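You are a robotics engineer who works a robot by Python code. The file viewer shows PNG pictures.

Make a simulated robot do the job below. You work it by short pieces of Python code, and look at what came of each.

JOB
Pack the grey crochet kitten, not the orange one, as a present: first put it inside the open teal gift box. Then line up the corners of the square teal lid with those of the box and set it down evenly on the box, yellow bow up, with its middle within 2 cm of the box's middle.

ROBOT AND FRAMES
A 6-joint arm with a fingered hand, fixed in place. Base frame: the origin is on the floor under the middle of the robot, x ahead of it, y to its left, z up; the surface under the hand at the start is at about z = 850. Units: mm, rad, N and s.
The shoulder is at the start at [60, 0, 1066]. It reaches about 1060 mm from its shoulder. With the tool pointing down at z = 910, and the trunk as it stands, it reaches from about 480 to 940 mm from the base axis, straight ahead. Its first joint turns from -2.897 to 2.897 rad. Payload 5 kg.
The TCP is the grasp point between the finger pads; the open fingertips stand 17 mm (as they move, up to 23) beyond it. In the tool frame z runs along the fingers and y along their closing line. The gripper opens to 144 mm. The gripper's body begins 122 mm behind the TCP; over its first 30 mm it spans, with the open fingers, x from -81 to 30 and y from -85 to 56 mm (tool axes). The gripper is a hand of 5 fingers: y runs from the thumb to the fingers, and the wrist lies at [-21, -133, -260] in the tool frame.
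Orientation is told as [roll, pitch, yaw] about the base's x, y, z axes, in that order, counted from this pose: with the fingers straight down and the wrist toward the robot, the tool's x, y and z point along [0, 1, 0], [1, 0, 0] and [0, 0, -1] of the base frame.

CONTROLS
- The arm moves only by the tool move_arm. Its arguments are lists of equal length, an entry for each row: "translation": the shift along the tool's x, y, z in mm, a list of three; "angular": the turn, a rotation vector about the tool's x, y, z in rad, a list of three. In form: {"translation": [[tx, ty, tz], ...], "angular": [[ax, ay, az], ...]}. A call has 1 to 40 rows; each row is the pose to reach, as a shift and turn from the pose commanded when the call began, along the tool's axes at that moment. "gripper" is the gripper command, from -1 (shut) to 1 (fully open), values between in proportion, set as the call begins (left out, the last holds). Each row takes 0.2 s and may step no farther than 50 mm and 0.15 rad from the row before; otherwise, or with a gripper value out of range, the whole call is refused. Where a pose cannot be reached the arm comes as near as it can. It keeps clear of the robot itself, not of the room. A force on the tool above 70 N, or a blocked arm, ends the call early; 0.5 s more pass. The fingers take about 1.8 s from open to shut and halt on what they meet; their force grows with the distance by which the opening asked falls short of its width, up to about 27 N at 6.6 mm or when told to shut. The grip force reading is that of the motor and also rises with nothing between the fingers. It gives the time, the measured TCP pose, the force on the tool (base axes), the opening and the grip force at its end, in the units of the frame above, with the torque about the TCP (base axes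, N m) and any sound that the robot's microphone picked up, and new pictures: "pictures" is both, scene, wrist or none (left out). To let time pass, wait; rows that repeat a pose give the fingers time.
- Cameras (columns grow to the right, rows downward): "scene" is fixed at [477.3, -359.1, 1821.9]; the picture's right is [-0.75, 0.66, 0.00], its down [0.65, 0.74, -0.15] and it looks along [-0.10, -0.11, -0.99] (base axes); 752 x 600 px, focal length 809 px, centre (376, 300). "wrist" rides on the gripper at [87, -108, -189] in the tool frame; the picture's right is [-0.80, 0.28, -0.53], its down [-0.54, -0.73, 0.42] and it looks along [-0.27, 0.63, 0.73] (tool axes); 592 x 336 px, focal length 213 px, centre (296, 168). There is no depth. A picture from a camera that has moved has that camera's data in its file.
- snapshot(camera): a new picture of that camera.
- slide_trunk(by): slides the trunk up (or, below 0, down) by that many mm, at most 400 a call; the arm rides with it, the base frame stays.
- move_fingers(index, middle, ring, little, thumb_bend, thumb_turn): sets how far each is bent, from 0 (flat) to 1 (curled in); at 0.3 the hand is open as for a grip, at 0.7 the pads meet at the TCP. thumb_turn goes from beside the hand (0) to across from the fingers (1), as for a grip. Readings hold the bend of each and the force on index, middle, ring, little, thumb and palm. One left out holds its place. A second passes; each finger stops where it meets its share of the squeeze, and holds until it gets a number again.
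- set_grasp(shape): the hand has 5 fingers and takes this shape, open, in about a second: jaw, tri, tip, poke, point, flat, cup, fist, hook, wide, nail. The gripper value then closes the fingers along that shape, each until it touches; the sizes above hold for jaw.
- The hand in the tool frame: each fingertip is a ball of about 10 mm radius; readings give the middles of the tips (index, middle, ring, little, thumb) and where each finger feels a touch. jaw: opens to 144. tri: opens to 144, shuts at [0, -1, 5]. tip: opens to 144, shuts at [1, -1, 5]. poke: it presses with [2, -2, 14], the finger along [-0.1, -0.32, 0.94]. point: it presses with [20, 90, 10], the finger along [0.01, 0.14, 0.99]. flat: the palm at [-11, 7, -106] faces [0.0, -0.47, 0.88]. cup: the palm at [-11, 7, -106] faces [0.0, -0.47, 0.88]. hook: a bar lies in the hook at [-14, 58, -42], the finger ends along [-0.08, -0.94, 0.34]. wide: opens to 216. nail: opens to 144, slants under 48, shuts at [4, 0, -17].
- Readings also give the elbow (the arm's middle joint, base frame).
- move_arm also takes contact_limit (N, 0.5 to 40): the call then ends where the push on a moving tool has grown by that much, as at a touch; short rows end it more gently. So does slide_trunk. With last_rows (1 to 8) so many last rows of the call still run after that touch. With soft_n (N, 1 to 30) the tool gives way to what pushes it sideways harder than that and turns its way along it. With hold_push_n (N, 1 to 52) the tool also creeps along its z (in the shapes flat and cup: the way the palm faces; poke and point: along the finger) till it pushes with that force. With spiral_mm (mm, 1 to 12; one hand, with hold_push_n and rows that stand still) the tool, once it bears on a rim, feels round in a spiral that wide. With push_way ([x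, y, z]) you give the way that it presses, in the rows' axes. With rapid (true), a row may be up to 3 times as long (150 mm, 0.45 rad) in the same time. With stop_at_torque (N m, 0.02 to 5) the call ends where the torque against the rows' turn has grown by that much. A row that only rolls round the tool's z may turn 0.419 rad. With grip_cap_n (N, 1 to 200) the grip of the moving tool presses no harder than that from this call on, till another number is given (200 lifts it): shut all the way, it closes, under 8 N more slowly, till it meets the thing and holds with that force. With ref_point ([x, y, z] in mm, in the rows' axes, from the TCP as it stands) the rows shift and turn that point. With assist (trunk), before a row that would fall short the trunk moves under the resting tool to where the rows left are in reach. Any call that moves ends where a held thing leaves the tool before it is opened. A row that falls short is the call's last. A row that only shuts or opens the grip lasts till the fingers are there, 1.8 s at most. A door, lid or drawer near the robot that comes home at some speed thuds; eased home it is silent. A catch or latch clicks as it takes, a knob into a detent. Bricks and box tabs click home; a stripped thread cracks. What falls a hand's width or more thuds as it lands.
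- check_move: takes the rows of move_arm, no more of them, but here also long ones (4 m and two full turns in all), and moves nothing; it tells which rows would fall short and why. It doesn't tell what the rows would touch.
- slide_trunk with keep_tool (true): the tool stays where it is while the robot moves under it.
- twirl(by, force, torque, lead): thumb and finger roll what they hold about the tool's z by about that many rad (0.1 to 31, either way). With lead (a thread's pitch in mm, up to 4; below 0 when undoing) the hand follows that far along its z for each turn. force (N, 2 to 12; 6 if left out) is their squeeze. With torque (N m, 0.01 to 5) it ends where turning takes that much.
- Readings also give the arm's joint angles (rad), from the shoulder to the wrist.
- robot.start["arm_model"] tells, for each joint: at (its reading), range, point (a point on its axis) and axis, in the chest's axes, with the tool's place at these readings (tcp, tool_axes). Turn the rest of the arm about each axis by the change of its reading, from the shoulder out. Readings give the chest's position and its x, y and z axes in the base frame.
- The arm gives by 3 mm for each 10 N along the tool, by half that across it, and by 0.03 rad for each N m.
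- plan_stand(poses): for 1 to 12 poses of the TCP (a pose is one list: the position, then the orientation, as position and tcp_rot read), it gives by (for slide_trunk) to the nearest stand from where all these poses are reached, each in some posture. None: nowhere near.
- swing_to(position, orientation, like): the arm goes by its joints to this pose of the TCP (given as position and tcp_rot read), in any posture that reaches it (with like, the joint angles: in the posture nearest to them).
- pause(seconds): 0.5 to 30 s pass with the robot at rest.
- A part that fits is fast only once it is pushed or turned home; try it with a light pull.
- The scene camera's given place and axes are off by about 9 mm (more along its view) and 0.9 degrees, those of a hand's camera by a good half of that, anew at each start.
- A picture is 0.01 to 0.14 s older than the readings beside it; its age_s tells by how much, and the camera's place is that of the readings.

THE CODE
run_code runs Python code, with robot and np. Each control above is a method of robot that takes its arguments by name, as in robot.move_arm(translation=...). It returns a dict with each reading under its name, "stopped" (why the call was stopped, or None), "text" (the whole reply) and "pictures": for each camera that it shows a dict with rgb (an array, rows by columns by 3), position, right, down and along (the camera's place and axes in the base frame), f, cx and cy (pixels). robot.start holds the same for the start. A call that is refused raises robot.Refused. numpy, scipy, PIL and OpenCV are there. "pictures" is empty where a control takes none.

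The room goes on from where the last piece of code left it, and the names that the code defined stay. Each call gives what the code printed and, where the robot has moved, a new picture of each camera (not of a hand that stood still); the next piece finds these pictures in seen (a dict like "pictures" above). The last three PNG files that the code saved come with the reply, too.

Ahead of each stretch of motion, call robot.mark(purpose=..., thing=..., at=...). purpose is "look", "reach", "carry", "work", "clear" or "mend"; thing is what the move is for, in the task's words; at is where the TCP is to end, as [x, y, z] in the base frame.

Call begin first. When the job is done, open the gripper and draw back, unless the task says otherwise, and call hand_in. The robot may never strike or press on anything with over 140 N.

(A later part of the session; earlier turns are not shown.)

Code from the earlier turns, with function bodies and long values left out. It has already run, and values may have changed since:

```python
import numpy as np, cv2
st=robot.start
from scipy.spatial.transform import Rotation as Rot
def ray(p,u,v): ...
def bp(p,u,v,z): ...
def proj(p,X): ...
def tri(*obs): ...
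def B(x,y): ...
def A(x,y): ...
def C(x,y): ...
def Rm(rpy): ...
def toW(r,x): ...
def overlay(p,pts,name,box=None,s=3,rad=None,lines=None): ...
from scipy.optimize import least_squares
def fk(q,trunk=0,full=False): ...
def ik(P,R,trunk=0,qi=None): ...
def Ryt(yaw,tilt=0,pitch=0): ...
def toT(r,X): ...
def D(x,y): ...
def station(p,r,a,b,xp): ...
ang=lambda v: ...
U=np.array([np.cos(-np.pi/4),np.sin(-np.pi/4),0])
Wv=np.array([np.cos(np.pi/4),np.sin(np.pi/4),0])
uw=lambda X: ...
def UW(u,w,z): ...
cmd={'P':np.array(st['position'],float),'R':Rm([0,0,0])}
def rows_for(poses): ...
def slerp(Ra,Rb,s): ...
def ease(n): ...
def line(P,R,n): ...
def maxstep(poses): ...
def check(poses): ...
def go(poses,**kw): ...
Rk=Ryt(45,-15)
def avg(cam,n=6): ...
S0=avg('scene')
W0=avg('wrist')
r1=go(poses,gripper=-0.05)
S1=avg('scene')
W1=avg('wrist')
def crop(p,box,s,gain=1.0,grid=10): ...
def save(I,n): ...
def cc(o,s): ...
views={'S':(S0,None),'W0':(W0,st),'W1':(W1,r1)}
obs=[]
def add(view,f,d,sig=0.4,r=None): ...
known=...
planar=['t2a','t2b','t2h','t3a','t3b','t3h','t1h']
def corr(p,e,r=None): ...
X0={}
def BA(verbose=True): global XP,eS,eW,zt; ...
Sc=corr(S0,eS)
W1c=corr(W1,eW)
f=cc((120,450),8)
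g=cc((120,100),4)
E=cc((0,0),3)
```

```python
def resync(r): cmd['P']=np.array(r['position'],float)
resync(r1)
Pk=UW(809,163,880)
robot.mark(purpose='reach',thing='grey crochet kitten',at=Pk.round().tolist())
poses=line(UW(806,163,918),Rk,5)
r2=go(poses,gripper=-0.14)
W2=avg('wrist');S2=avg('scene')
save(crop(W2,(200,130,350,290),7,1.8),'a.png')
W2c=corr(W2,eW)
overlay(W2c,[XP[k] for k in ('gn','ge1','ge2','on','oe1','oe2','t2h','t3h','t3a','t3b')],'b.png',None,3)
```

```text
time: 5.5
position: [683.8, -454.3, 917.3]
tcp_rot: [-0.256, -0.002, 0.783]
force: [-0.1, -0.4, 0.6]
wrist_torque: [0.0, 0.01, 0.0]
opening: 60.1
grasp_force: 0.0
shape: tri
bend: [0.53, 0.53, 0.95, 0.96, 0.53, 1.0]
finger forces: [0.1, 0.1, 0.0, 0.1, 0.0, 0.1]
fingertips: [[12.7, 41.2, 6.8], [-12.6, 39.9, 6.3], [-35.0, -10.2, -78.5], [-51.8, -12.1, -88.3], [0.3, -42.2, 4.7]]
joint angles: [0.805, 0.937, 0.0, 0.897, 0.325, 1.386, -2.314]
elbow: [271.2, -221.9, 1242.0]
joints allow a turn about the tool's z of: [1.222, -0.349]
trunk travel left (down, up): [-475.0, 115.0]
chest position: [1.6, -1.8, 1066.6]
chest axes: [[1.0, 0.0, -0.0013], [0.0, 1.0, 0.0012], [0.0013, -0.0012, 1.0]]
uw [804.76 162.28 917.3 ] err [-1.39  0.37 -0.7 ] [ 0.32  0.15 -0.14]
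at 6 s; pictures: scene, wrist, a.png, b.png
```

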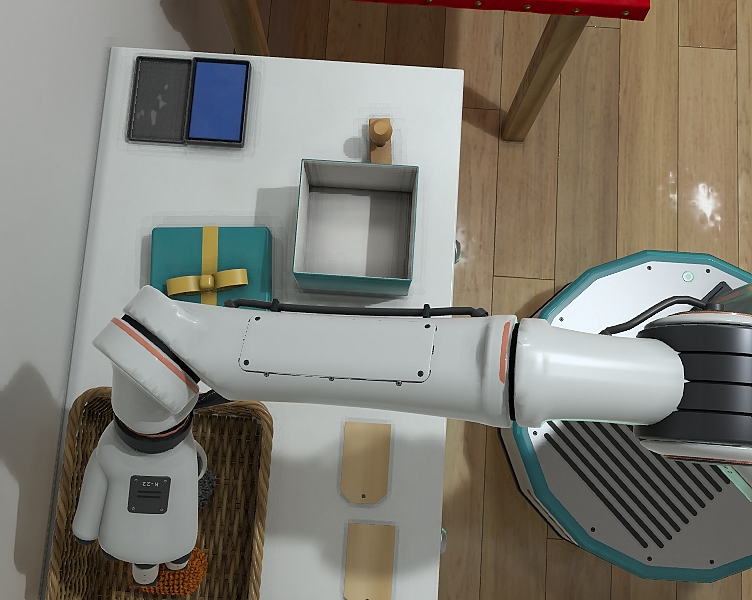

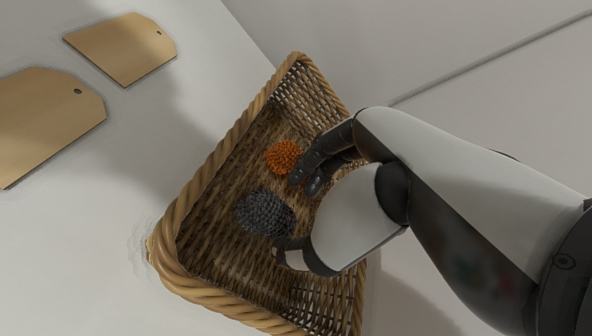

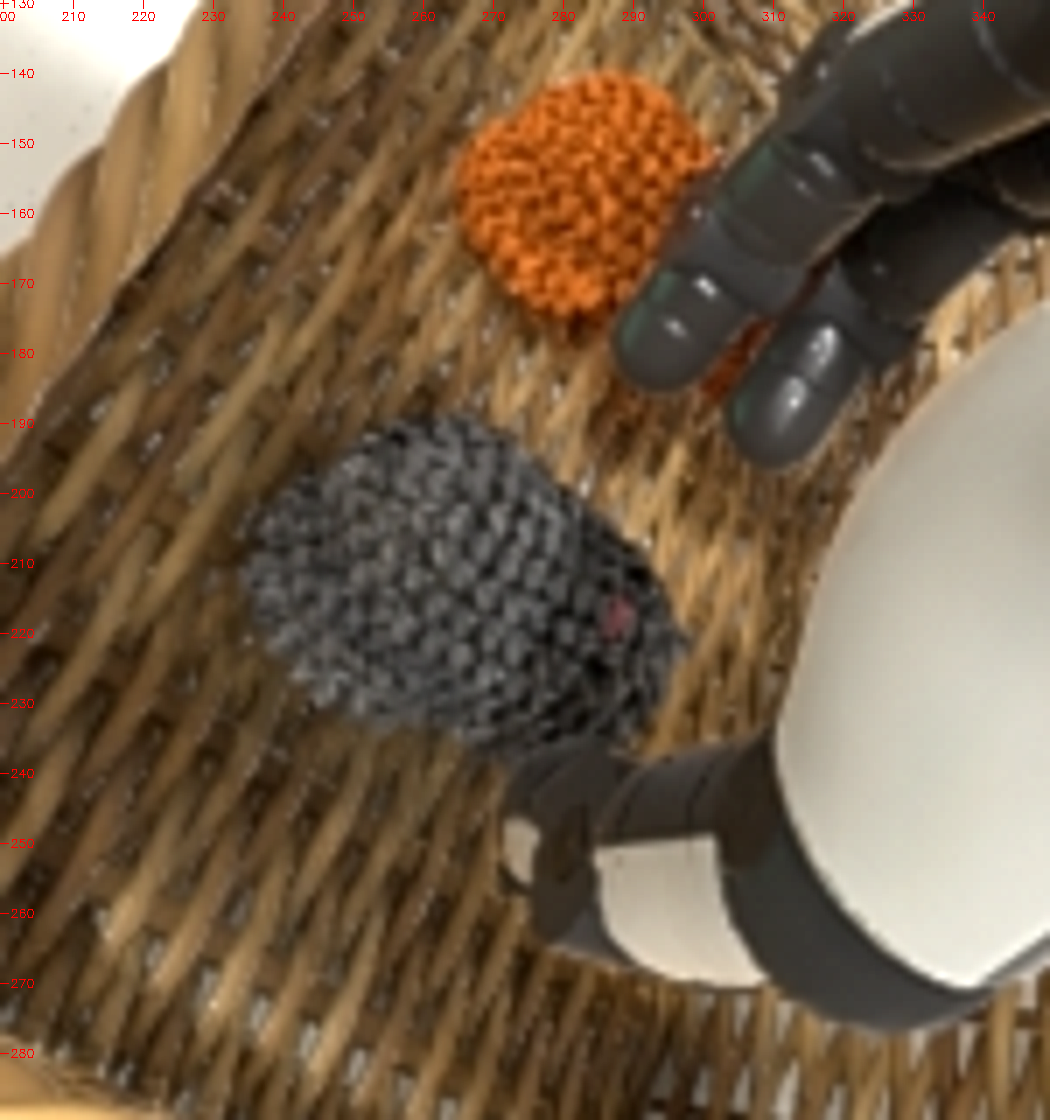

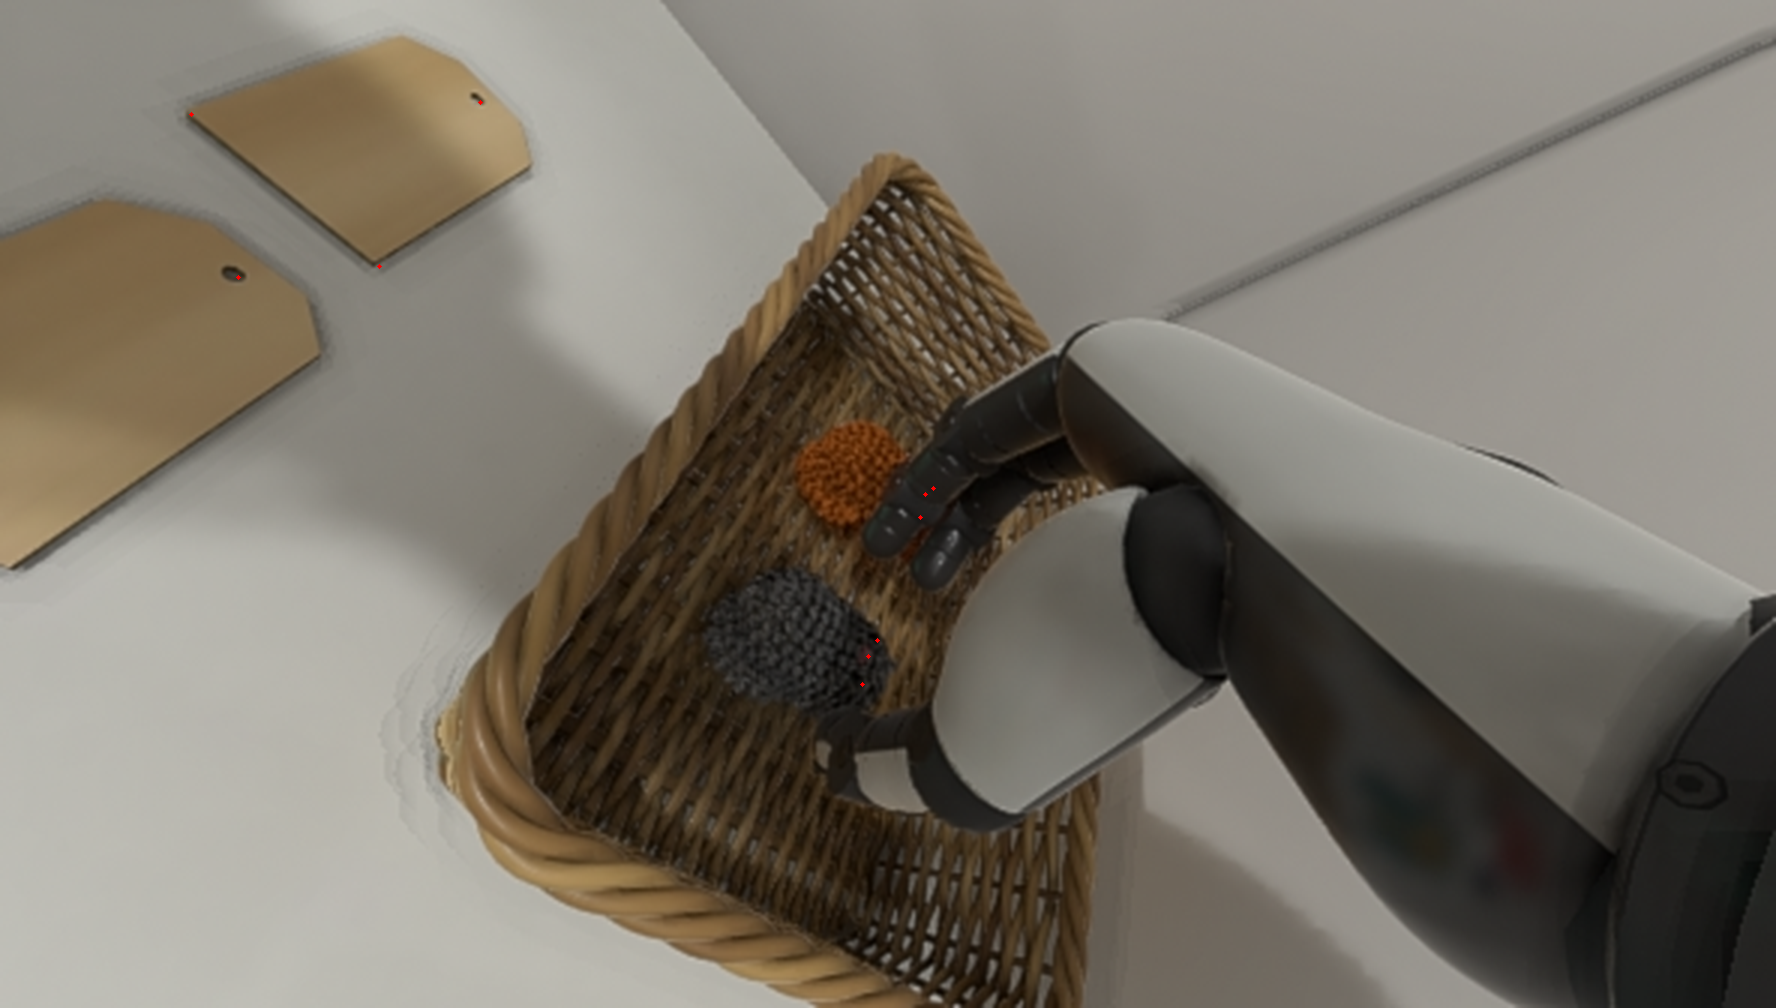

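```python
resync(r2)
poses=line(Pk,Rk,4)
r3=go(poses,contact_limit=4)
if not r3['stopped']:
    r3=go([(cmd['P'],cmd['R'])],gripper=-1,grip_cap_n=10)
W3=avg('wrist');S3=avg('scene')
save(crop(W3,(220,130,370,290),7,1.8),'a.png')
save(crop(S3,(60,420,240,600),6,1.2),'b.png')
```

```text
time: 7.5
position: [687.0, -457.1, 880.5]
tcp_rot: [-0.258, -0.004, 0.784]
force: [1.0, -0.4, 1.3]
wrist_torque: [0.07, -0.08, -0.01]
opening: 60.1
grasp_force: 0.0
shape: tri
bend: [0.53, 0.53, 0.95, 0.96, 0.53, 1.0]
finger forces: [1.3, 0.0, 0.1, 0.0, 0.0, 0.0]
fingertips: [[12.7, 41.2, 6.8], [-12.6, 39.9, 6.3], [-35.0, -10.2, -78.5], [-51.8, -12.1, -88.3], [0.3, -42.2, 4.7]]
touch: [[17.8, 42.2, 17.3], -, -, -, -]
joint angles: [0.805, 0.988, 0.0, 0.901, 0.36, 1.337, -2.335]
elbow: [283.6, -230.9, 1227.2]
joints allow a turn about the tool's z of: [1.222, -0.349]
trunk travel left (down, up): [-475.0, 115.0]
chest position: [1.5, -1.8, 1066.6]
chest axes: [[1.0, 0.0, -0.0012], [0.0, 1.0, 0.0011], [0.0012, -0.0011, 1.0]]
uw [809.   162.56 880.5 ] err [-0.31 -0.31  0.5 ] [ 0.32 -0.01 -0.08]
time: 9.0
position: [688.6, -456.5, 880.5]
tcp_rot: [-0.258, -0.006, 0.784]
force: [1.4, 1.2, 4.8]
mean force: [0.43, 0.59, 2.64]
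wrist_torque: [0.14, -0.02, -0.05]
opening: 25.3
grasp_force: 0.1
shape: tri
bend: [0.63, 0.63, 0.95, 0.96, 0.6, 1.0]
finger forces: [4.4, 0.0, 0.0, 0.0, 0.0, 0.0]
fingertips: [[13.2, 20.4, 7.8], [-11.6, 21.6, 6.2], [-35.0, -10.2, -78.5], [-51.8, -12.1, -88.3], [-0.1, -31.0, 5.1]]
touch: [[20.2, 21.8, 18.2], -, -, -, -]
joint angles: [0.805, 0.99, 0.0, 0.895, 0.361, 1.34, -2.334]
elbow: [283.6, -230.9, 1227.2]
joints allow a turn about the tool's z of: [1.222, -0.349]
trunk travel left (down, up): [-475.0, 115.0]
chest position: [1.4, -1.6, 1066.6]
chest axes: [[1.0, 0.0001, -0.0011], [-0.0001, 1.0, 0.001], [0.0011, -0.0009, 1.0]]
uw [809.71 164.12 880.5 ] err [1.29 0.29 0.5 ] [ 0.4  -0.09 -0.08]
at 9 s; pictures: scene, wrist, a.png, b.png
```

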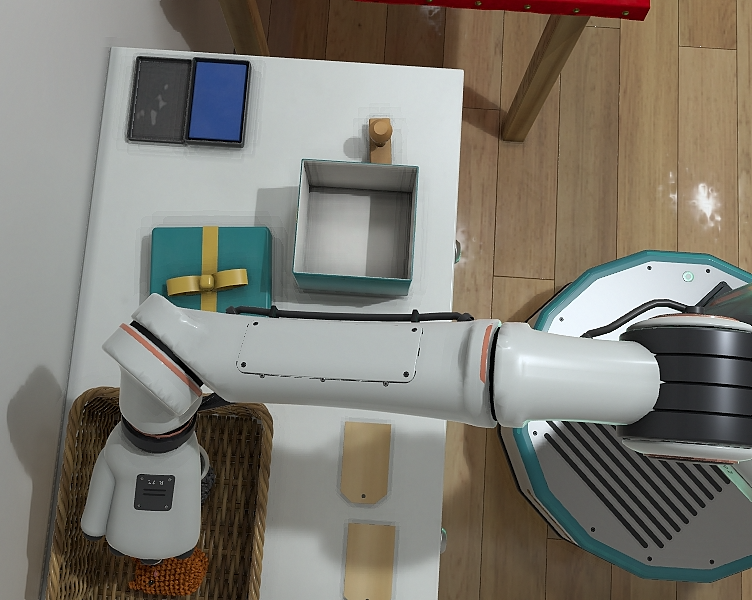

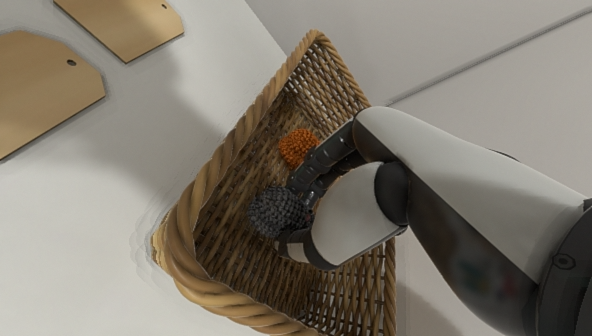

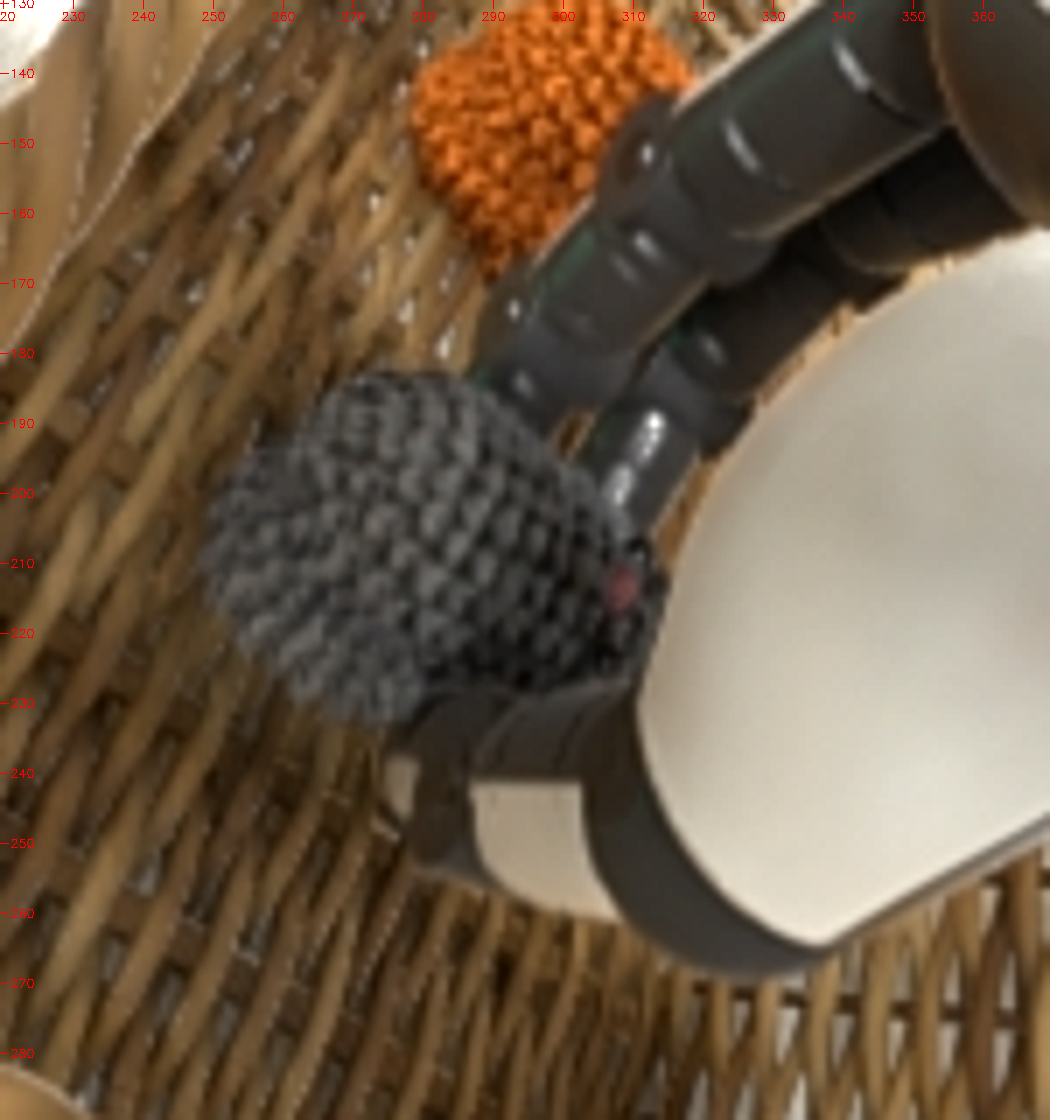

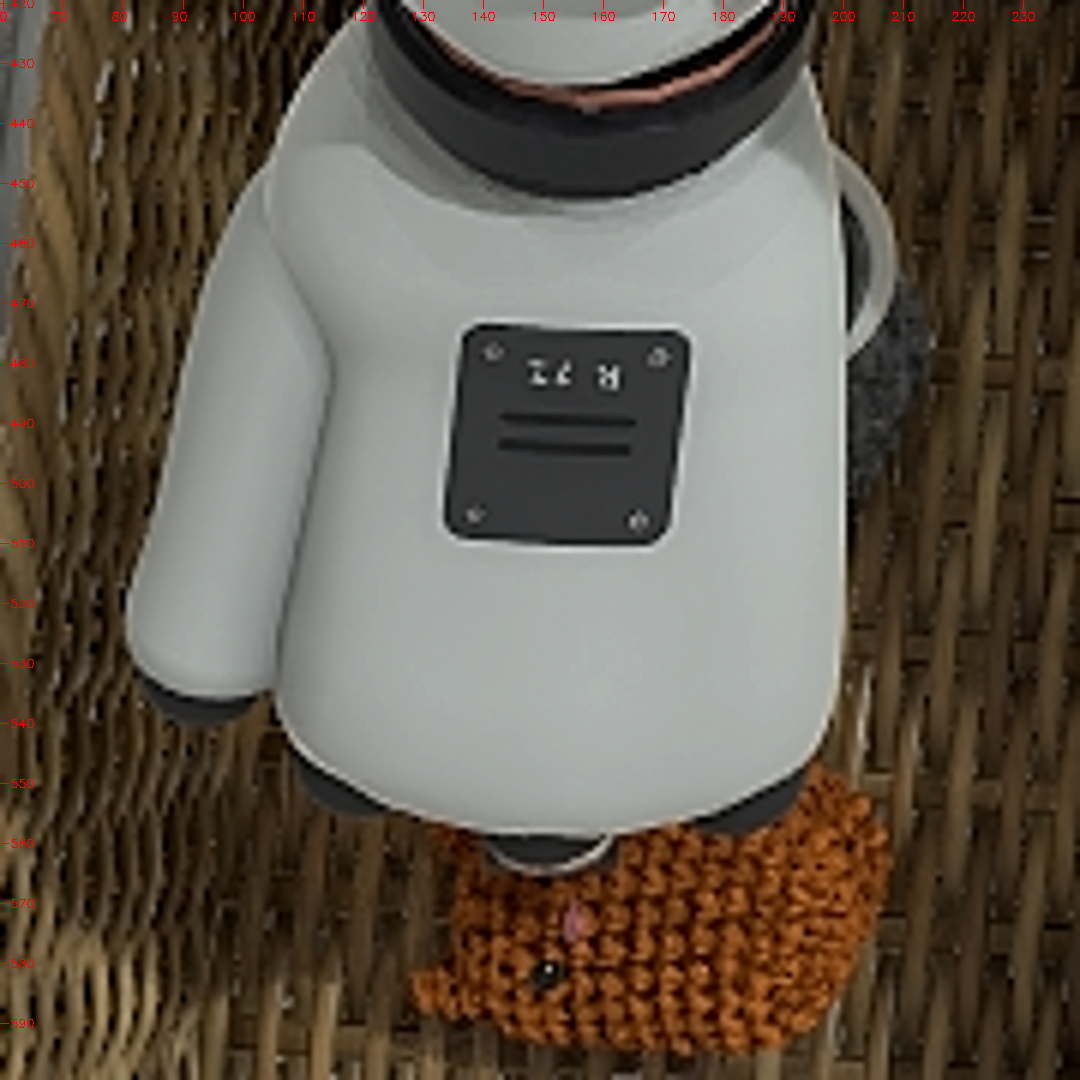

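```python
r=robot.snapshot(camera='wrist');print(r['text'])
W3c=corr(W3,eW)
print(proj(W3c,XP['gn']),cc((220,130),7)(622,590))
print('nose in tool if unmoved',toT(r3,XP['gn']))
o,d=ray(W3c,*cc((220,130),7)(622,590))
for z in (895,899,903): print(uw(bp(W3c,*cc((220,130),7)(622,590),z)))
```

```text
taken
[308.48 212.9 ] (308.8571428571429, 214.28571428571428)
nose in tool if unmoved [ -7.49  -2.17 -16.76]
[817.12 163.52 895.  ]
[813.36 160.53 899.  ]
[809.6  157.54 903.  ]
at 9 s; pictures: none, as the robot has not moved
```

```python
r=robot.pause(seconds=0.5);print(r['text'])
```

```text
time: 9.9
position: [688.3, -456.7, 880.1]
tcp_rot: [-0.256, -0.003, 0.784]
force: [0.6, 1.0, 5.2]
mean force: [0.86, 1.13, 3.48]
wrist_torque: [0.04, -0.02, 0.0]
opening: 17.9
grasp_force: 9.7
shape: tri
bend: [0.67, 0.67, 0.97, 0.98, 0.6, 1.0]
finger forces: [2.9, 0.0, 0.0, 0.1, 0.0, 0.2]
fingertips: [[13.4, 13.1, 6.5], [-12.1, 15.3, 6.2], [-35.7, -10.0, -81.9], [-50.8, -10.7, -91.4], [-1.1, -32.1, 4.6]]
touch: [[18.7, 12.7, 17.9], -, -, -, -]
joint angles: [0.805, 0.99, 0.0, 0.897, 0.36, 1.339, -2.334]
elbow: [283.6, -230.9, 1227.2]
trunk travel left (down, up): [-475.0, 115.0]
chest position: [1.4, -1.6, 1066.6]
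chest axes: [[1.0, 0.0, -0.0011], [0.0, 1.0, 0.001], [0.0011, -0.001, 1.0]]
at 10 s; pictures: scene, wrist
```

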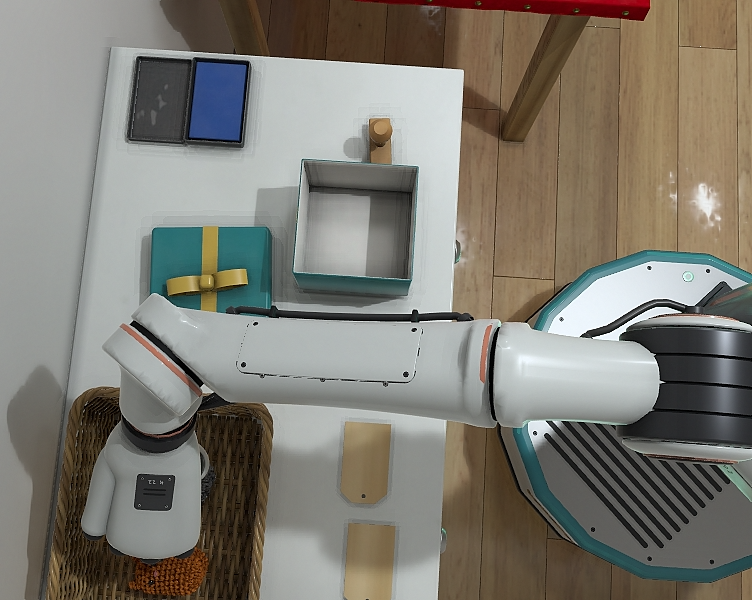

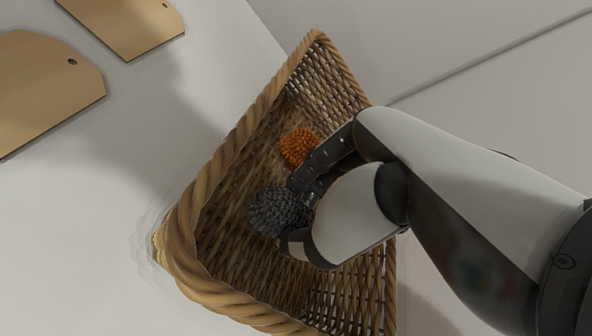

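```python
W3b=avg('wrist');r3b=r
robot.mark(purpose='carry',thing='grey crochet kitten',at=UW(622,-146,890).round().tolist())
poses=line(UW(804,163,918),Rk,4)
r4=go(poses)
W4=avg('wrist');S4=avg('scene')
save(np.hstack([crop(W3b,(230,140,350,280),6,1.8),crop(W4,(230,140,350,280),6,1.8)]),'a.png')
save(crop(S4,(60,420,240,600),6,1.2),'b.png')
```

```text
time: 11.2
position: [683.1, -452.4, 916.6]
tcp_rot: [-0.258, -0.001, 0.786]
force: [0.7, -0.1, 0.5]
wrist_torque: [-0.01, 0.0, 0.01]
opening: 14.6
grasp_force: 4.7
shape: tri
bend: [0.66, 0.66, 1.0, 1.0, 0.6, 1.0]
finger forces: [0.0, 0.0, 0.0, 0.0, 0.0, 0.0]
fingertips: [[12.3, 13.0, 7.0], [-12.2, 16.7, 7.9], [-36.7, -7.2, -90.2], [-53.0, -8.9, -97.3], [-1.3, -33.0, 5.0]]
joint angles: [0.805, 0.93, 0.0, 0.908, 0.328, 1.382, -2.314]
elbow: [271.7, -222.8, 1245.9]
joints allow a turn about the tool's z of: [1.222, -0.349]
trunk travel left (down, up): [-475.0, 115.0]
chest position: [1.6, -1.8, 1066.5]
chest axes: [[1.0, 0.0, -0.0013], [0.0, 1.0, 0.0011], [0.0013, -0.0011, 1.0]]
uw [802.92 163.13 916.6 ] err [-0.67  0.86 -1.4 ] [0.19 0.11 0.03]
at 11 s; pictures: scene, wrist, a.png, b.png
```

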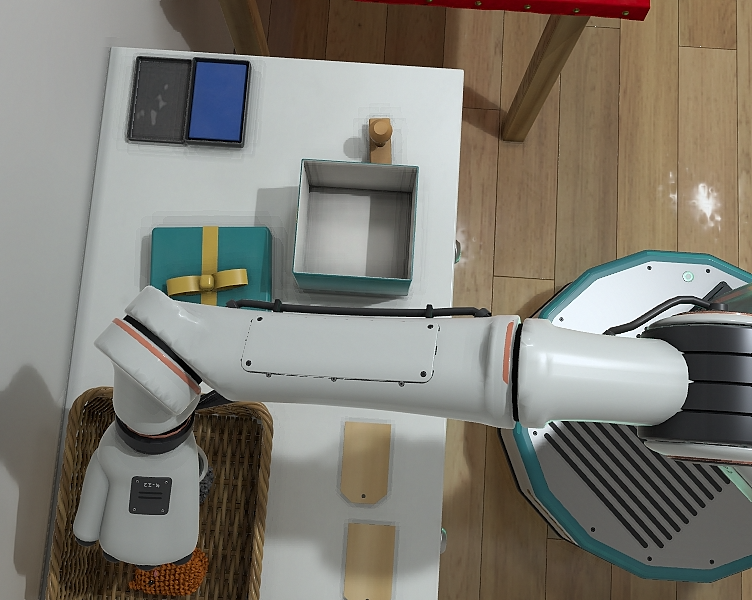

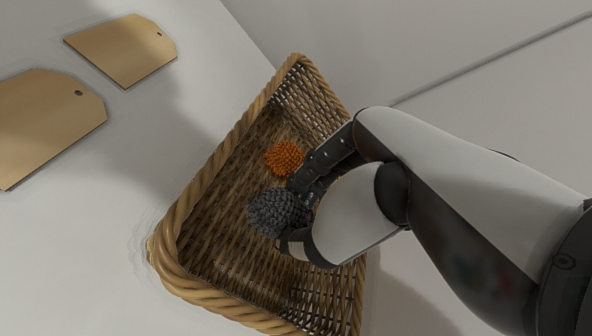

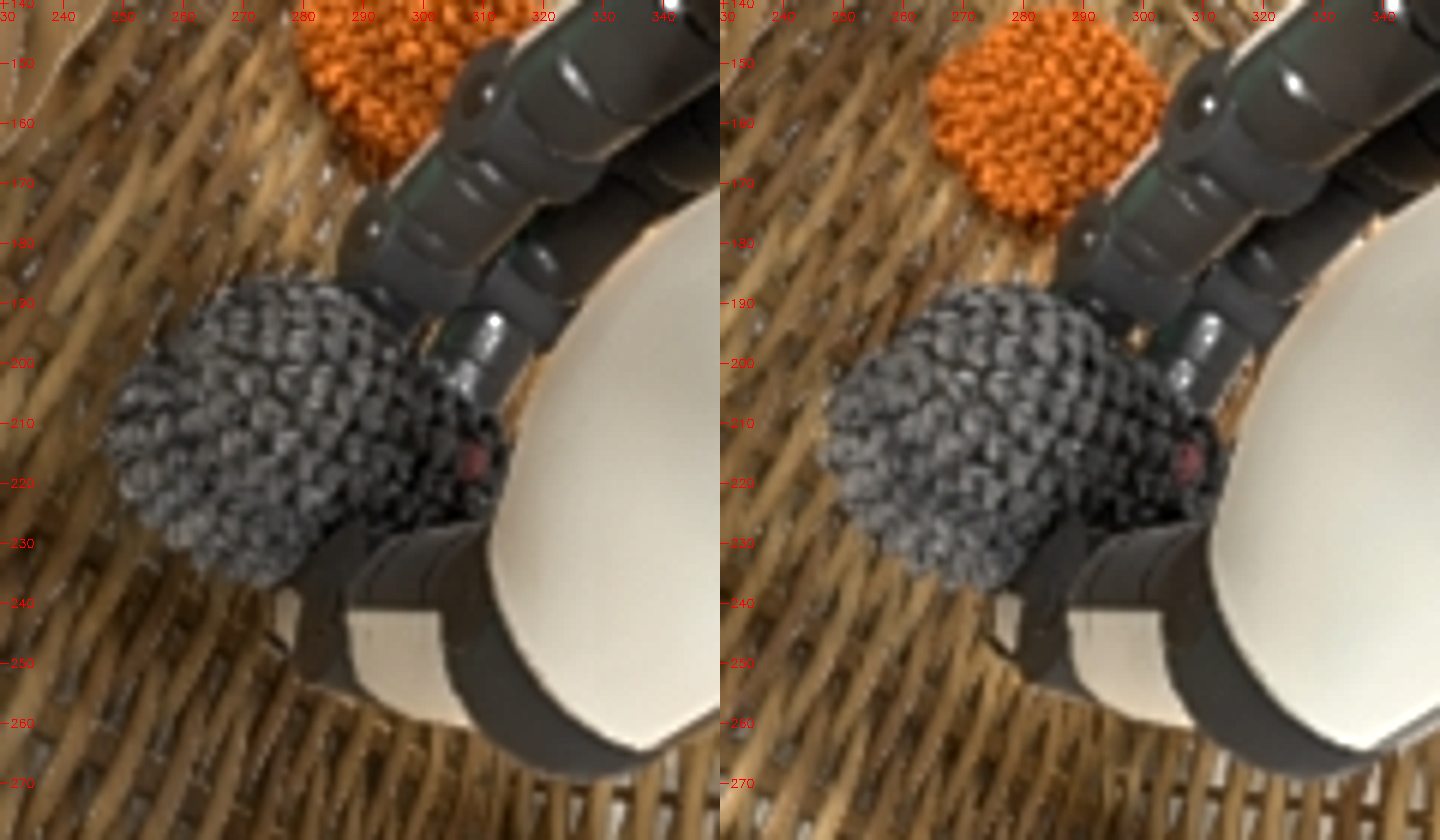

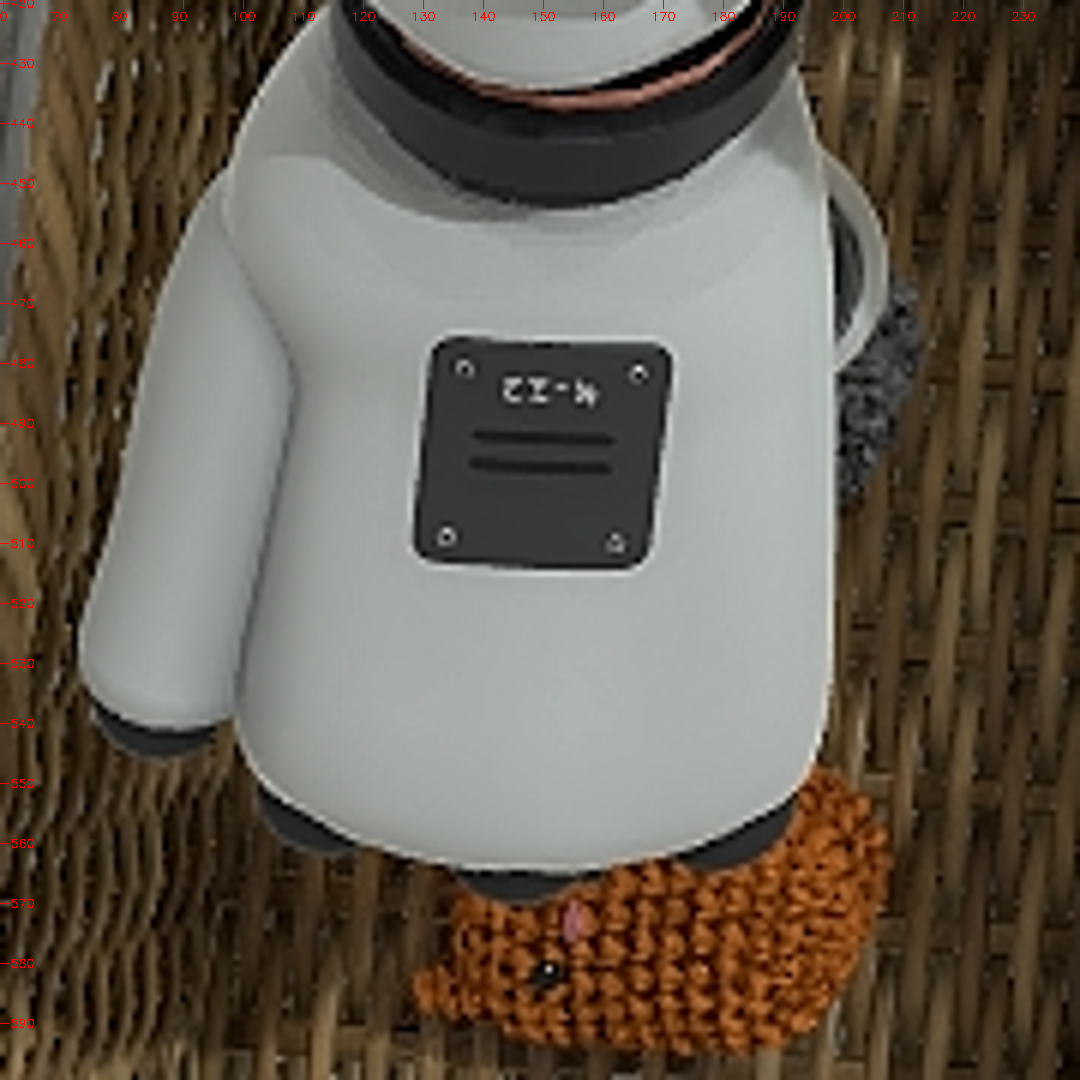

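```python
save(crop(S2,(60,420,240,600),6,1.2),'a.png')
save(crop(W2,(260,90,430,290),6,1.8),'b.png')
def bpT(p,r,uv,zt_):
    R=Rm(r['tcp_rot']);o,d=ray(p,*uv);o=toT(r,o);d=R.T@d;return o+d*(zt_-o[2])/d[2]
f=cc((60,420),6)
for nm,q in (('back',(540,868)),('mid knuckle',(520,900)),('idx',(730,868)),('ring',(310,855)),('little',(160,755)),('little side',(80,640)),('idx side',(833,700)),('thumb base',(890,270))):
    print(nm,[bpT(corr(S4,eS),r4,f(*q),z) for z in (-110,-80)])
print([bpT(corr(S4,eS),r4,f(*q),0) for q in ((922,340),(850,505))])
```

```text
back [array([ -12.9 ,   55.51, -110.  ]), array([-12.59,  60.57, -80.  ])]
mid knuckle [array([ -15.38,   60.35, -110.  ]), array([-15.17,  65.59, -80.  ])]
idx [array([  15.89,   54.83, -110.  ]), array([ 17.26,  59.86, -80.  ])]
ring [array([ -47.24,   54.39, -110.  ]), array([-48.21,  59.41, -80.  ])]
little [array([ -70.82,   40.22, -110.  ]), array([-72.66,  44.71, -80.  ])]
little side [array([ -84.39,   23.61, -110.  ]), array([-86.74,  27.49, -80.  ])]
idx side [array([  29.17,   28.87, -110.  ]), array([ 31.04,  32.94, -80.  ])]
thumb base [array([  31.49,  -38.16, -110.  ]), array([ 33.45, -36.58, -80.  ])]
[array([ 45.6 , -20.18,   0.  ]), array([35.64,  9.6 ,  0.  ])]
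at 11 s; pictures: a.png, b.png
```

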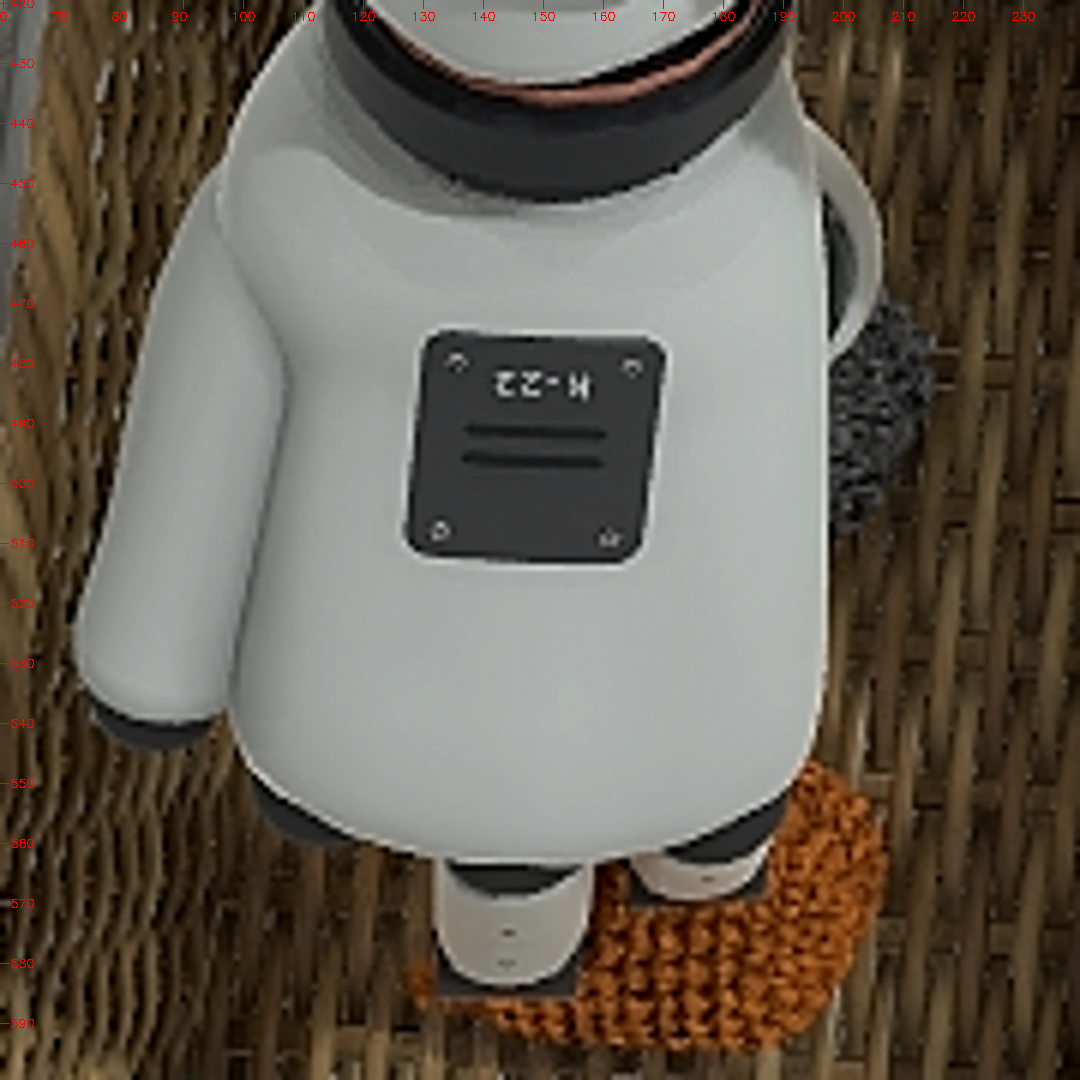

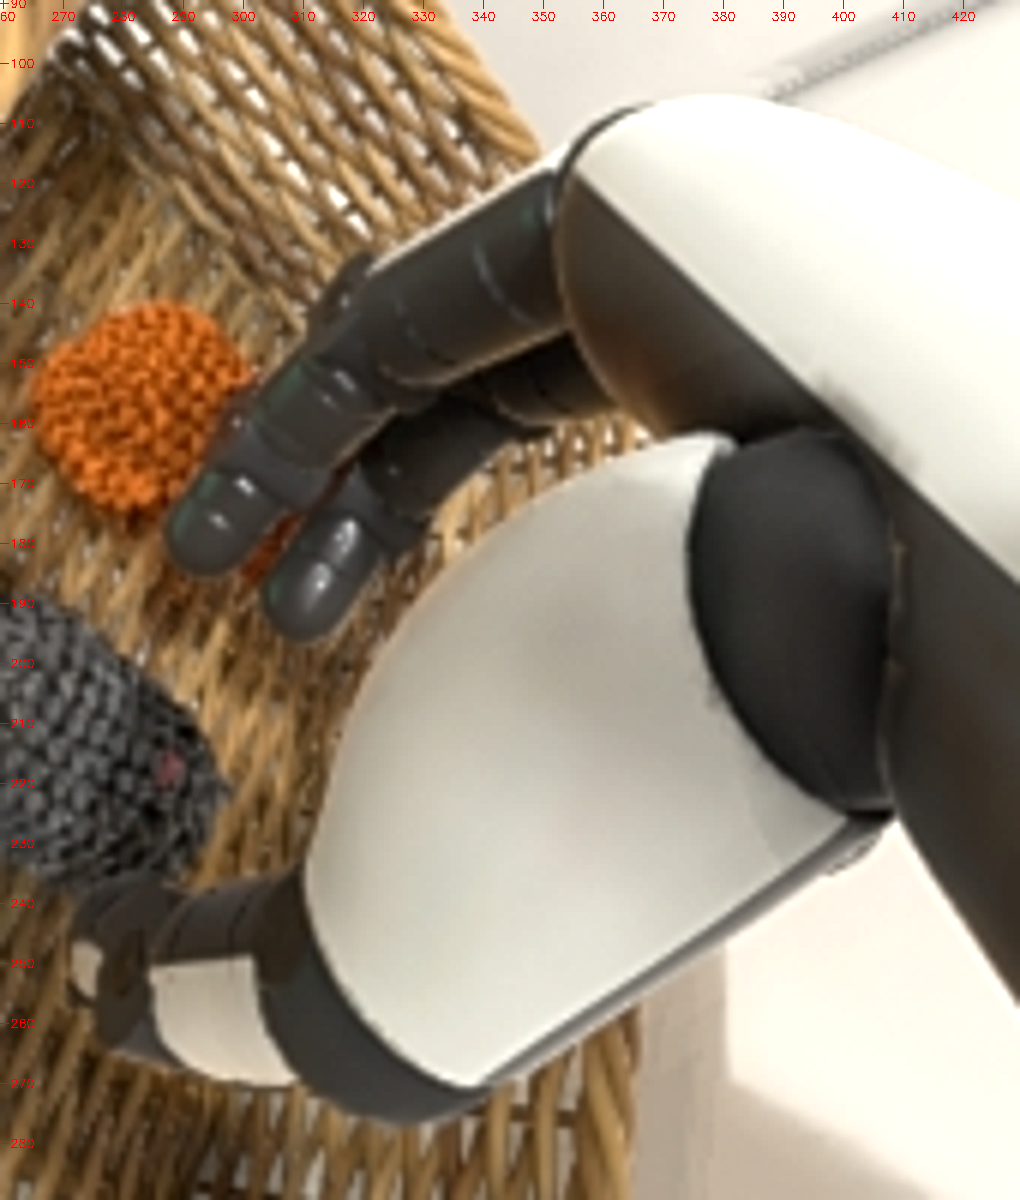

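```python
S2c=corr(S2,eS);W2c=corr(W2,eW)
f=cc((60,420),6);g=cc((260,90),6)
print('index PIP corner',toT(r2,tri((S2c,*f(765,897)),(W2c,*g(355,255)))[0]))
for nm,q in (('midL',(438,995)),('midR',(575,995)),('idxL',(630,905)),('idxR',(765,897))):
    print(nm,[bpT(S2c,r2,f(*q),z) for z in (-55,-45)])
for nm,a,b in (('IP',(130,880),(110,1040)),('prox',(200,885),(190,1072)),('MCP',(300,860),(380,1122)),('meta',(385,650),(660,960))):
    print('thumb',nm,[station(W2c,r2,g(*a),g(*b),xp) for xp in (0,4,8)])
# spheres (x,y,z,r) in the tool frame, for an opening of about 55
def seg(a,b,n=6): return [np.array(a)+(np.array(b)-np.array(a))*t for t in np.linspace(0,1,n)]
def hand(dy=0):
    H=[]
    H+=seg((12.7,38,7,10),(14,46,-17,11))+seg((14,46,-17,11),(16,58,-48,13))+seg((16,58,-48,13),(17,42,-105,14))
    H+=seg((-12.6,37,6,10),(-13,53,-14,11))+seg((-13,53,-14,11),(-14,70,-48,13.5))+seg((-14,70,-48,13.5),(-15,46,-108,14))
    H+=seg((0,-40,5,11),(3,-48,-10,13))+seg((3,-48,-10,13),(3,-57,-66,16))+seg((3,-57,-66,16),(4,-41,-90,23))
    H+=seg((-46,42,-105,14),(-42,18,-58,13))+seg((-42,18,-58,13),(-38,-8,-70,12))
    H+=seg((-70,26,-112,14),(-62,10,-72,12))+seg((-62,10,-72,12),(-55,-10,-82,11))
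    H+=seg((22,-8,3,23),(-15,-4,0,22))+[np.array((38,-18,2,10)),np.array((-32,-18,10,6)),np.array((-32,10,10,6))]
    return np.array(H)
H=hand()
def clearance(yaw,tilt,pitch,du,dw,z):
    R=Ryt(yaw,tilt,pitch);X=H[:,:3]@R.T+UW(du,dw,z)
    m=np.maximum(abs(X@U),abs(X@Wv));dz=np.maximum(X[:,2]-950,0);dx=62.5-m
    d=np.where(dz>0,np.hypot(np.maximum(dx,0),dz),dx)-H[:,3]
    return d.min()
from scipy.optimize import minimize
for z in (880,890,900):
  for yaw in (-15,-8,0,8,15,30,45):
    o=[]
    for tilt in (-5,-10,-15):
        s=min((minimize(lambda x:-clearance(yaw,tilt,0,x[0],x[1],z),x0,method='Nelder-Mead') for x0 in ([5,-5],[-5,-10],[10,10])),key=lambda s:s.fun)
        o.append(f't{tilt}: {-s.fun:.1f} {s.x}')
    print(z,yaw,*o)
```

```text
index PIP corner [ 27.26  70.26 -49.85]
midL [array([-24.05,  86.16, -55.  ]), array([-24.12,  88.08, -45.  ])]
midR [array([ -2.23,  85.7 , -55.  ]), array([ -2.05,  87.62, -45.  ])]
idxL [array([  5.06,  71.17, -55.  ]), array([  5.32,  72.91, -45.  ])]
idxR [array([ 26.88,  69.33, -55.  ]), array([ 27.4 ,  71.05, -45.  ])]
thumb IP [(array([  0.  , -41.64,   8.08]), np.float64(12.477167644398742)), (array([  4.  , -44.84,  -1.03]), np.float64(11.906295742138811)), (array([  8.  , -48.04, -10.15]), np.float64(11.335423839878878))]
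thumb prox [(array([  0.  , -48.52, -19.9 ]), np.float64(12.755965437094943)), (array([  4.  , -51.4 , -27.74]), np.float64(12.172337608907078)), (array([  8.  , -54.29, -35.57]), np.float64(11.588709780719213))]
thumb MCP [(array([  0.  , -54.88, -57.37]), np.float64(15.395689596608857)), (array([  4.  , -57.48, -63.49]), np.float64(14.691285611898024)), (array([  8.  , -60.07, -69.61]), np.float64(13.986881627187191))]
thumb meta [(array([  0.  , -35.95, -84.39]), np.float64(22.444486262989173)), (array([  4.  , -39.41, -89.27]), np.float64(21.417576395832622)), (array([  8.  , -42.87, -94.16]), np.float64(20.390666528676068))]
880 -15 t-5: -11.9 [ -4.63 -11.56] t-10: -12.2 [ -2.14 -13.14] t-15: -12.5 [ 0.34 -7.58]
880 -8 t-5: -8.5 [ -4.25 -11.  ] t-10: -8.9 [-1.24 -8.37] t-15: -9.3 [  1.74 -17.24]
880 0 t-5: -3.7 [-3.71 -9.81] t-10: -4.2 [-0.18 -8.21] t-15: -4.7 [  3.41 -18.66]
880 8 t-5: -1.3 [-5.85 -7.58] t-10: -0.8 [  1.91 -10.49] t-15: -0.3 [  5.19 -13.3 ]
880 15 t-5: -4.6 [ 4.32 -6.15] t-10: -4.2 [ 3.35 -8.56] t-15: -3.8 [  1.68 -10.9 ]
880 30 t-5: -11.2 [ 5.23 -4.9 ] t-10: -11.0 [ 4.41 -6.19] t-15: -10.9 [-5.92 -7.47]
880 45 t-5: -15.8 [-6.28 -5.25] t-10: -15.8 [ 5.   -5.25] t-15: -15.8 [-6.41 -5.25]
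890 -15 t-5: -10.5 [-5.96 11.73] t-10: -10.9 [-3.46 -9.35] t-15: -11.9 [-0.29 -7.74]
890 -8 t-5: -7.5 [-5.26 -9.74] t-10: -8.2 [ -1.95 -13.56] t-15: -9.0 [ 1.41 -7.01]
890 0 t-5: -3.1 [ -4.32 -10.32] t-10: -3.8 [-0.6 -7.8] t-15: -4.4 [  3.13 -18.7 ]
890 8 t-5: -0.8 [-5.6 -8.1] t-10: -0.5 [  1.42 -10.82] t-15: -0.2 [  3.63 -13.44]
890 15 t-5: -4.0 [-5.91 -6.81] t-10: -3.8 [ 3.26 -8.98] t-15: -3.6 [  1.82 -11.08]
890 30 t-5: -10.1 [ 4.28 -5.94] t-10: -10.1 [ 3.82 -7.11] t-15: -10.4 [-5.65 -7.9 ]
890 45 t-5: -14.6 [17.37 -6.45] t-10: -14.5 [18.69 -6.45] t-15: -14.6 [-5.81 -6.45]
900 -15 t-5: -9.6 [-6.92 -8.62] t-10: -10.0 [ -4.33 -10.04] t-15: -10.5 [-1.71 -8.36]
900 -8 t-5: -6.6 [ -6.13 -14.6 ] t-10: -7.0 [-3.22 -9.21] t-15: -7.3 [-0.3  -7.71]
900 0 t-5: -2.1 [-5.35 -9.93] t-10: -2.3 [-2.03 -8.64] t-15: -2.6 [  1.28 -16.53]
900 8 t-5: -0.3 [-1.07 -8.63] t-10: -0.2 [  1.84 -11.12] t-15: -0.1 [  0.93 -13.52]
900 15 t-5: -3.4 [-5.78 -7.39] t-10: -3.4 [-5.65 -9.41] t-15: -3.3 [ -4.69 -11.35]
900 30 t-5: -9.3 [ 4.33 -6.83] t-10: -9.5 [ 3.67 -7.67] t-15: -9.8 [-5.54 -8.48]
900 45 t-5: -13.4 [ 3.92 -7.65] t-10: -13.3 [20.39 -7.65] t-15: -13.4 [ 3.69 -7.65]
at 11 s; pictures: none, as the robot has not moved
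```

```python
def hand2():
    H=[]
    H+=seg((13,22,7,10),(14,30,-17,11))+seg((14,30,-17,11),(16,44,-48,14))+seg((16,44,-48,14),(17,42,-105,14))
    H+=seg((-12,22,6,10),(-13,38,-14,11))+seg((-13,38,-14,11),(-14,56,-46,15))+seg((-14,56,-46,15),(-15,46,-108,14))
    H+=seg((0,-51,4,11),(3,-56,-12,13))+seg((3,-56,-12,13),(3,-58,-64,16))+seg((3,-58,-64,16),(4,-41,-90,23))
    H+=seg((-46,42,-105,14),(-42,18,-58,13))+seg((-42,18,-58,13),(-38,-8,-70,12))
    H+=seg((-70,26,-112,14),(-62,10,-72,12))+seg((-62,10,-72,12),(-55,-10,-82,11))
    H+=seg((22,-10,0,23),(-15,-8,2,22))+[np.array((38,-20,-3,10)),np.array((-32,-20,10,6)),np.array((-32,8,10,6))]
    return np.array(H)
H=hand2()
for z in (880,890):
  for yaw in (-4,0,4,8,12,16):
    o=[]
    for tilt in (-10,-15):
        s=min((minimize(lambda x:-clearance(yaw,tilt,0,x[0],x[1],z),x0,method='Nelder-Mead') for x0 in ([5,-5],[-5,-10],[10,10])),key=lambda s:s.fun)
        o.append(f't{tilt}: {-s.fun:.1f} {s.x}')
    print(z,yaw,*o)
```

```text
880 -4 t-10: -2.5 [ 3.97 -5.33] t-15: -2.9 [ 7.11 -3.95]
880 0 t-10: -0.3 [ 4.13 -5.43] t-15: -0.8 [ 7.59 -7.02]
880 4 t-10: 2.1 [ 4.28 -5.36] t-15: 1.3 [ 8.21 -9.68]
880 8 t-10: 2.3 [ 4.52 -5.46] t-15: 0.6 [11.29 -7.8 ]
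880 12 t-10: 1.0 [ 9.39 -4.25] t-15: -0.5 [ 4.29 -6.26]
880 16 t-10: -0.2 [ 5.96 -2.83] t-15: -1.3 [ 5.03 -4.69]
890 -4 t-10: -2.4 [ 3.85 -5.4 ] t-15: -2.9 [ 7.09 -3.97]
890 0 t-10: -0.2 [ 4.03 -5.73] t-15: -0.7 [  7.5  -14.82]
890 4 t-10: 2.2 [ 4.19 -5.53] t-15: 1.7 [ 7.87 -8.83]
890 8 t-10: 2.8 [ 5.27 -4.97] t-15: 1.2 [11.11 -7.19]
890 12 t-10: 1.5 [-0.76 -3.83] t-15: 0.0 [ 5.14 -5.76]
890 16 t-10: 0.1 [ 6.52 -2.52] t-15: -0.9 [ 5.41 -4.3 ]
at 11 s; pictures: none, as the robot has not moved
```

```python
def parts(yaw,tilt,pitch,du,dw,z):
    R=Ryt(yaw,tilt,pitch);X=H[:,:3]@R.T+UW(du,dw,z)
    m=np.maximum(abs(X@U),abs(X@Wv));dz=np.maximum(X[:,2]-950,0);dx=62.5-m
    d=np.where(dz>0,np.hypot(np.maximum(dx,0),dz),dx)-H[:,3]
    return [(H[i,:3].round().tolist(),round(d[i],1)) for i in np.argsort(d)[:6]]
from scipy.optimize import differential_evolution as de
for z in (882,892,902):
  for pb in (0.01,10,20):
    s=de(lambda x:-clearance(*x,z),[(-10,50),(-20,5),(-pb,pb),(-25,25),(-25,25)],seed=0,tol=1e-3,maxiter=120,polish=False)
    print(z,pb,round(-s.fun,1),s.x)
print(parts(6,-10,0,4.5,-5.4,882))
```

```text
882 0.01 3.8 [ 5.91 -5.41  0.    0.9  -3.34]
882 10 3.9 [ 5.99 -4.98 -1.79  1.66 -1.29]
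882 20 3.9 [ 5.98 -4.96 -1.82  1.67 -1.26]
892 0.01 4.5 [ 5.37 -0.04  0.   -3.5  -0.15]
892 10 4.7 [ 5.19 -0.9   5.53 -5.99 -4.86]
892 20 4.7 [ 5.19 -0.96  5.58 -5.99 -4.93]
902 0.01 4.9 [ 5.34  0.45  0.01 -4.23 -0.28]
902 10 5.0 [ 5.44 -1.67  5.09 -5.47 -4.55]
902 20 5.0 [ 5.43 -1.55  5.2  -5.6  -4.56]
[([16.0, 43.0, -71.0], np.float64(2.4)), ([-14.0, 56.0, -46.0], np.float64(3.3)), ([-14.0, 56.0, -46.0], np.float64(3.3)), ([3.0, -55.0, -69.0], np.float64(3.5)), ([16.0, 44.0, -59.0], np.float64(3.5)), ([3.0, -58.0, -64.0], np.float64(3.6))]
at 11 s; pictures: none, as the robot has not moved
```

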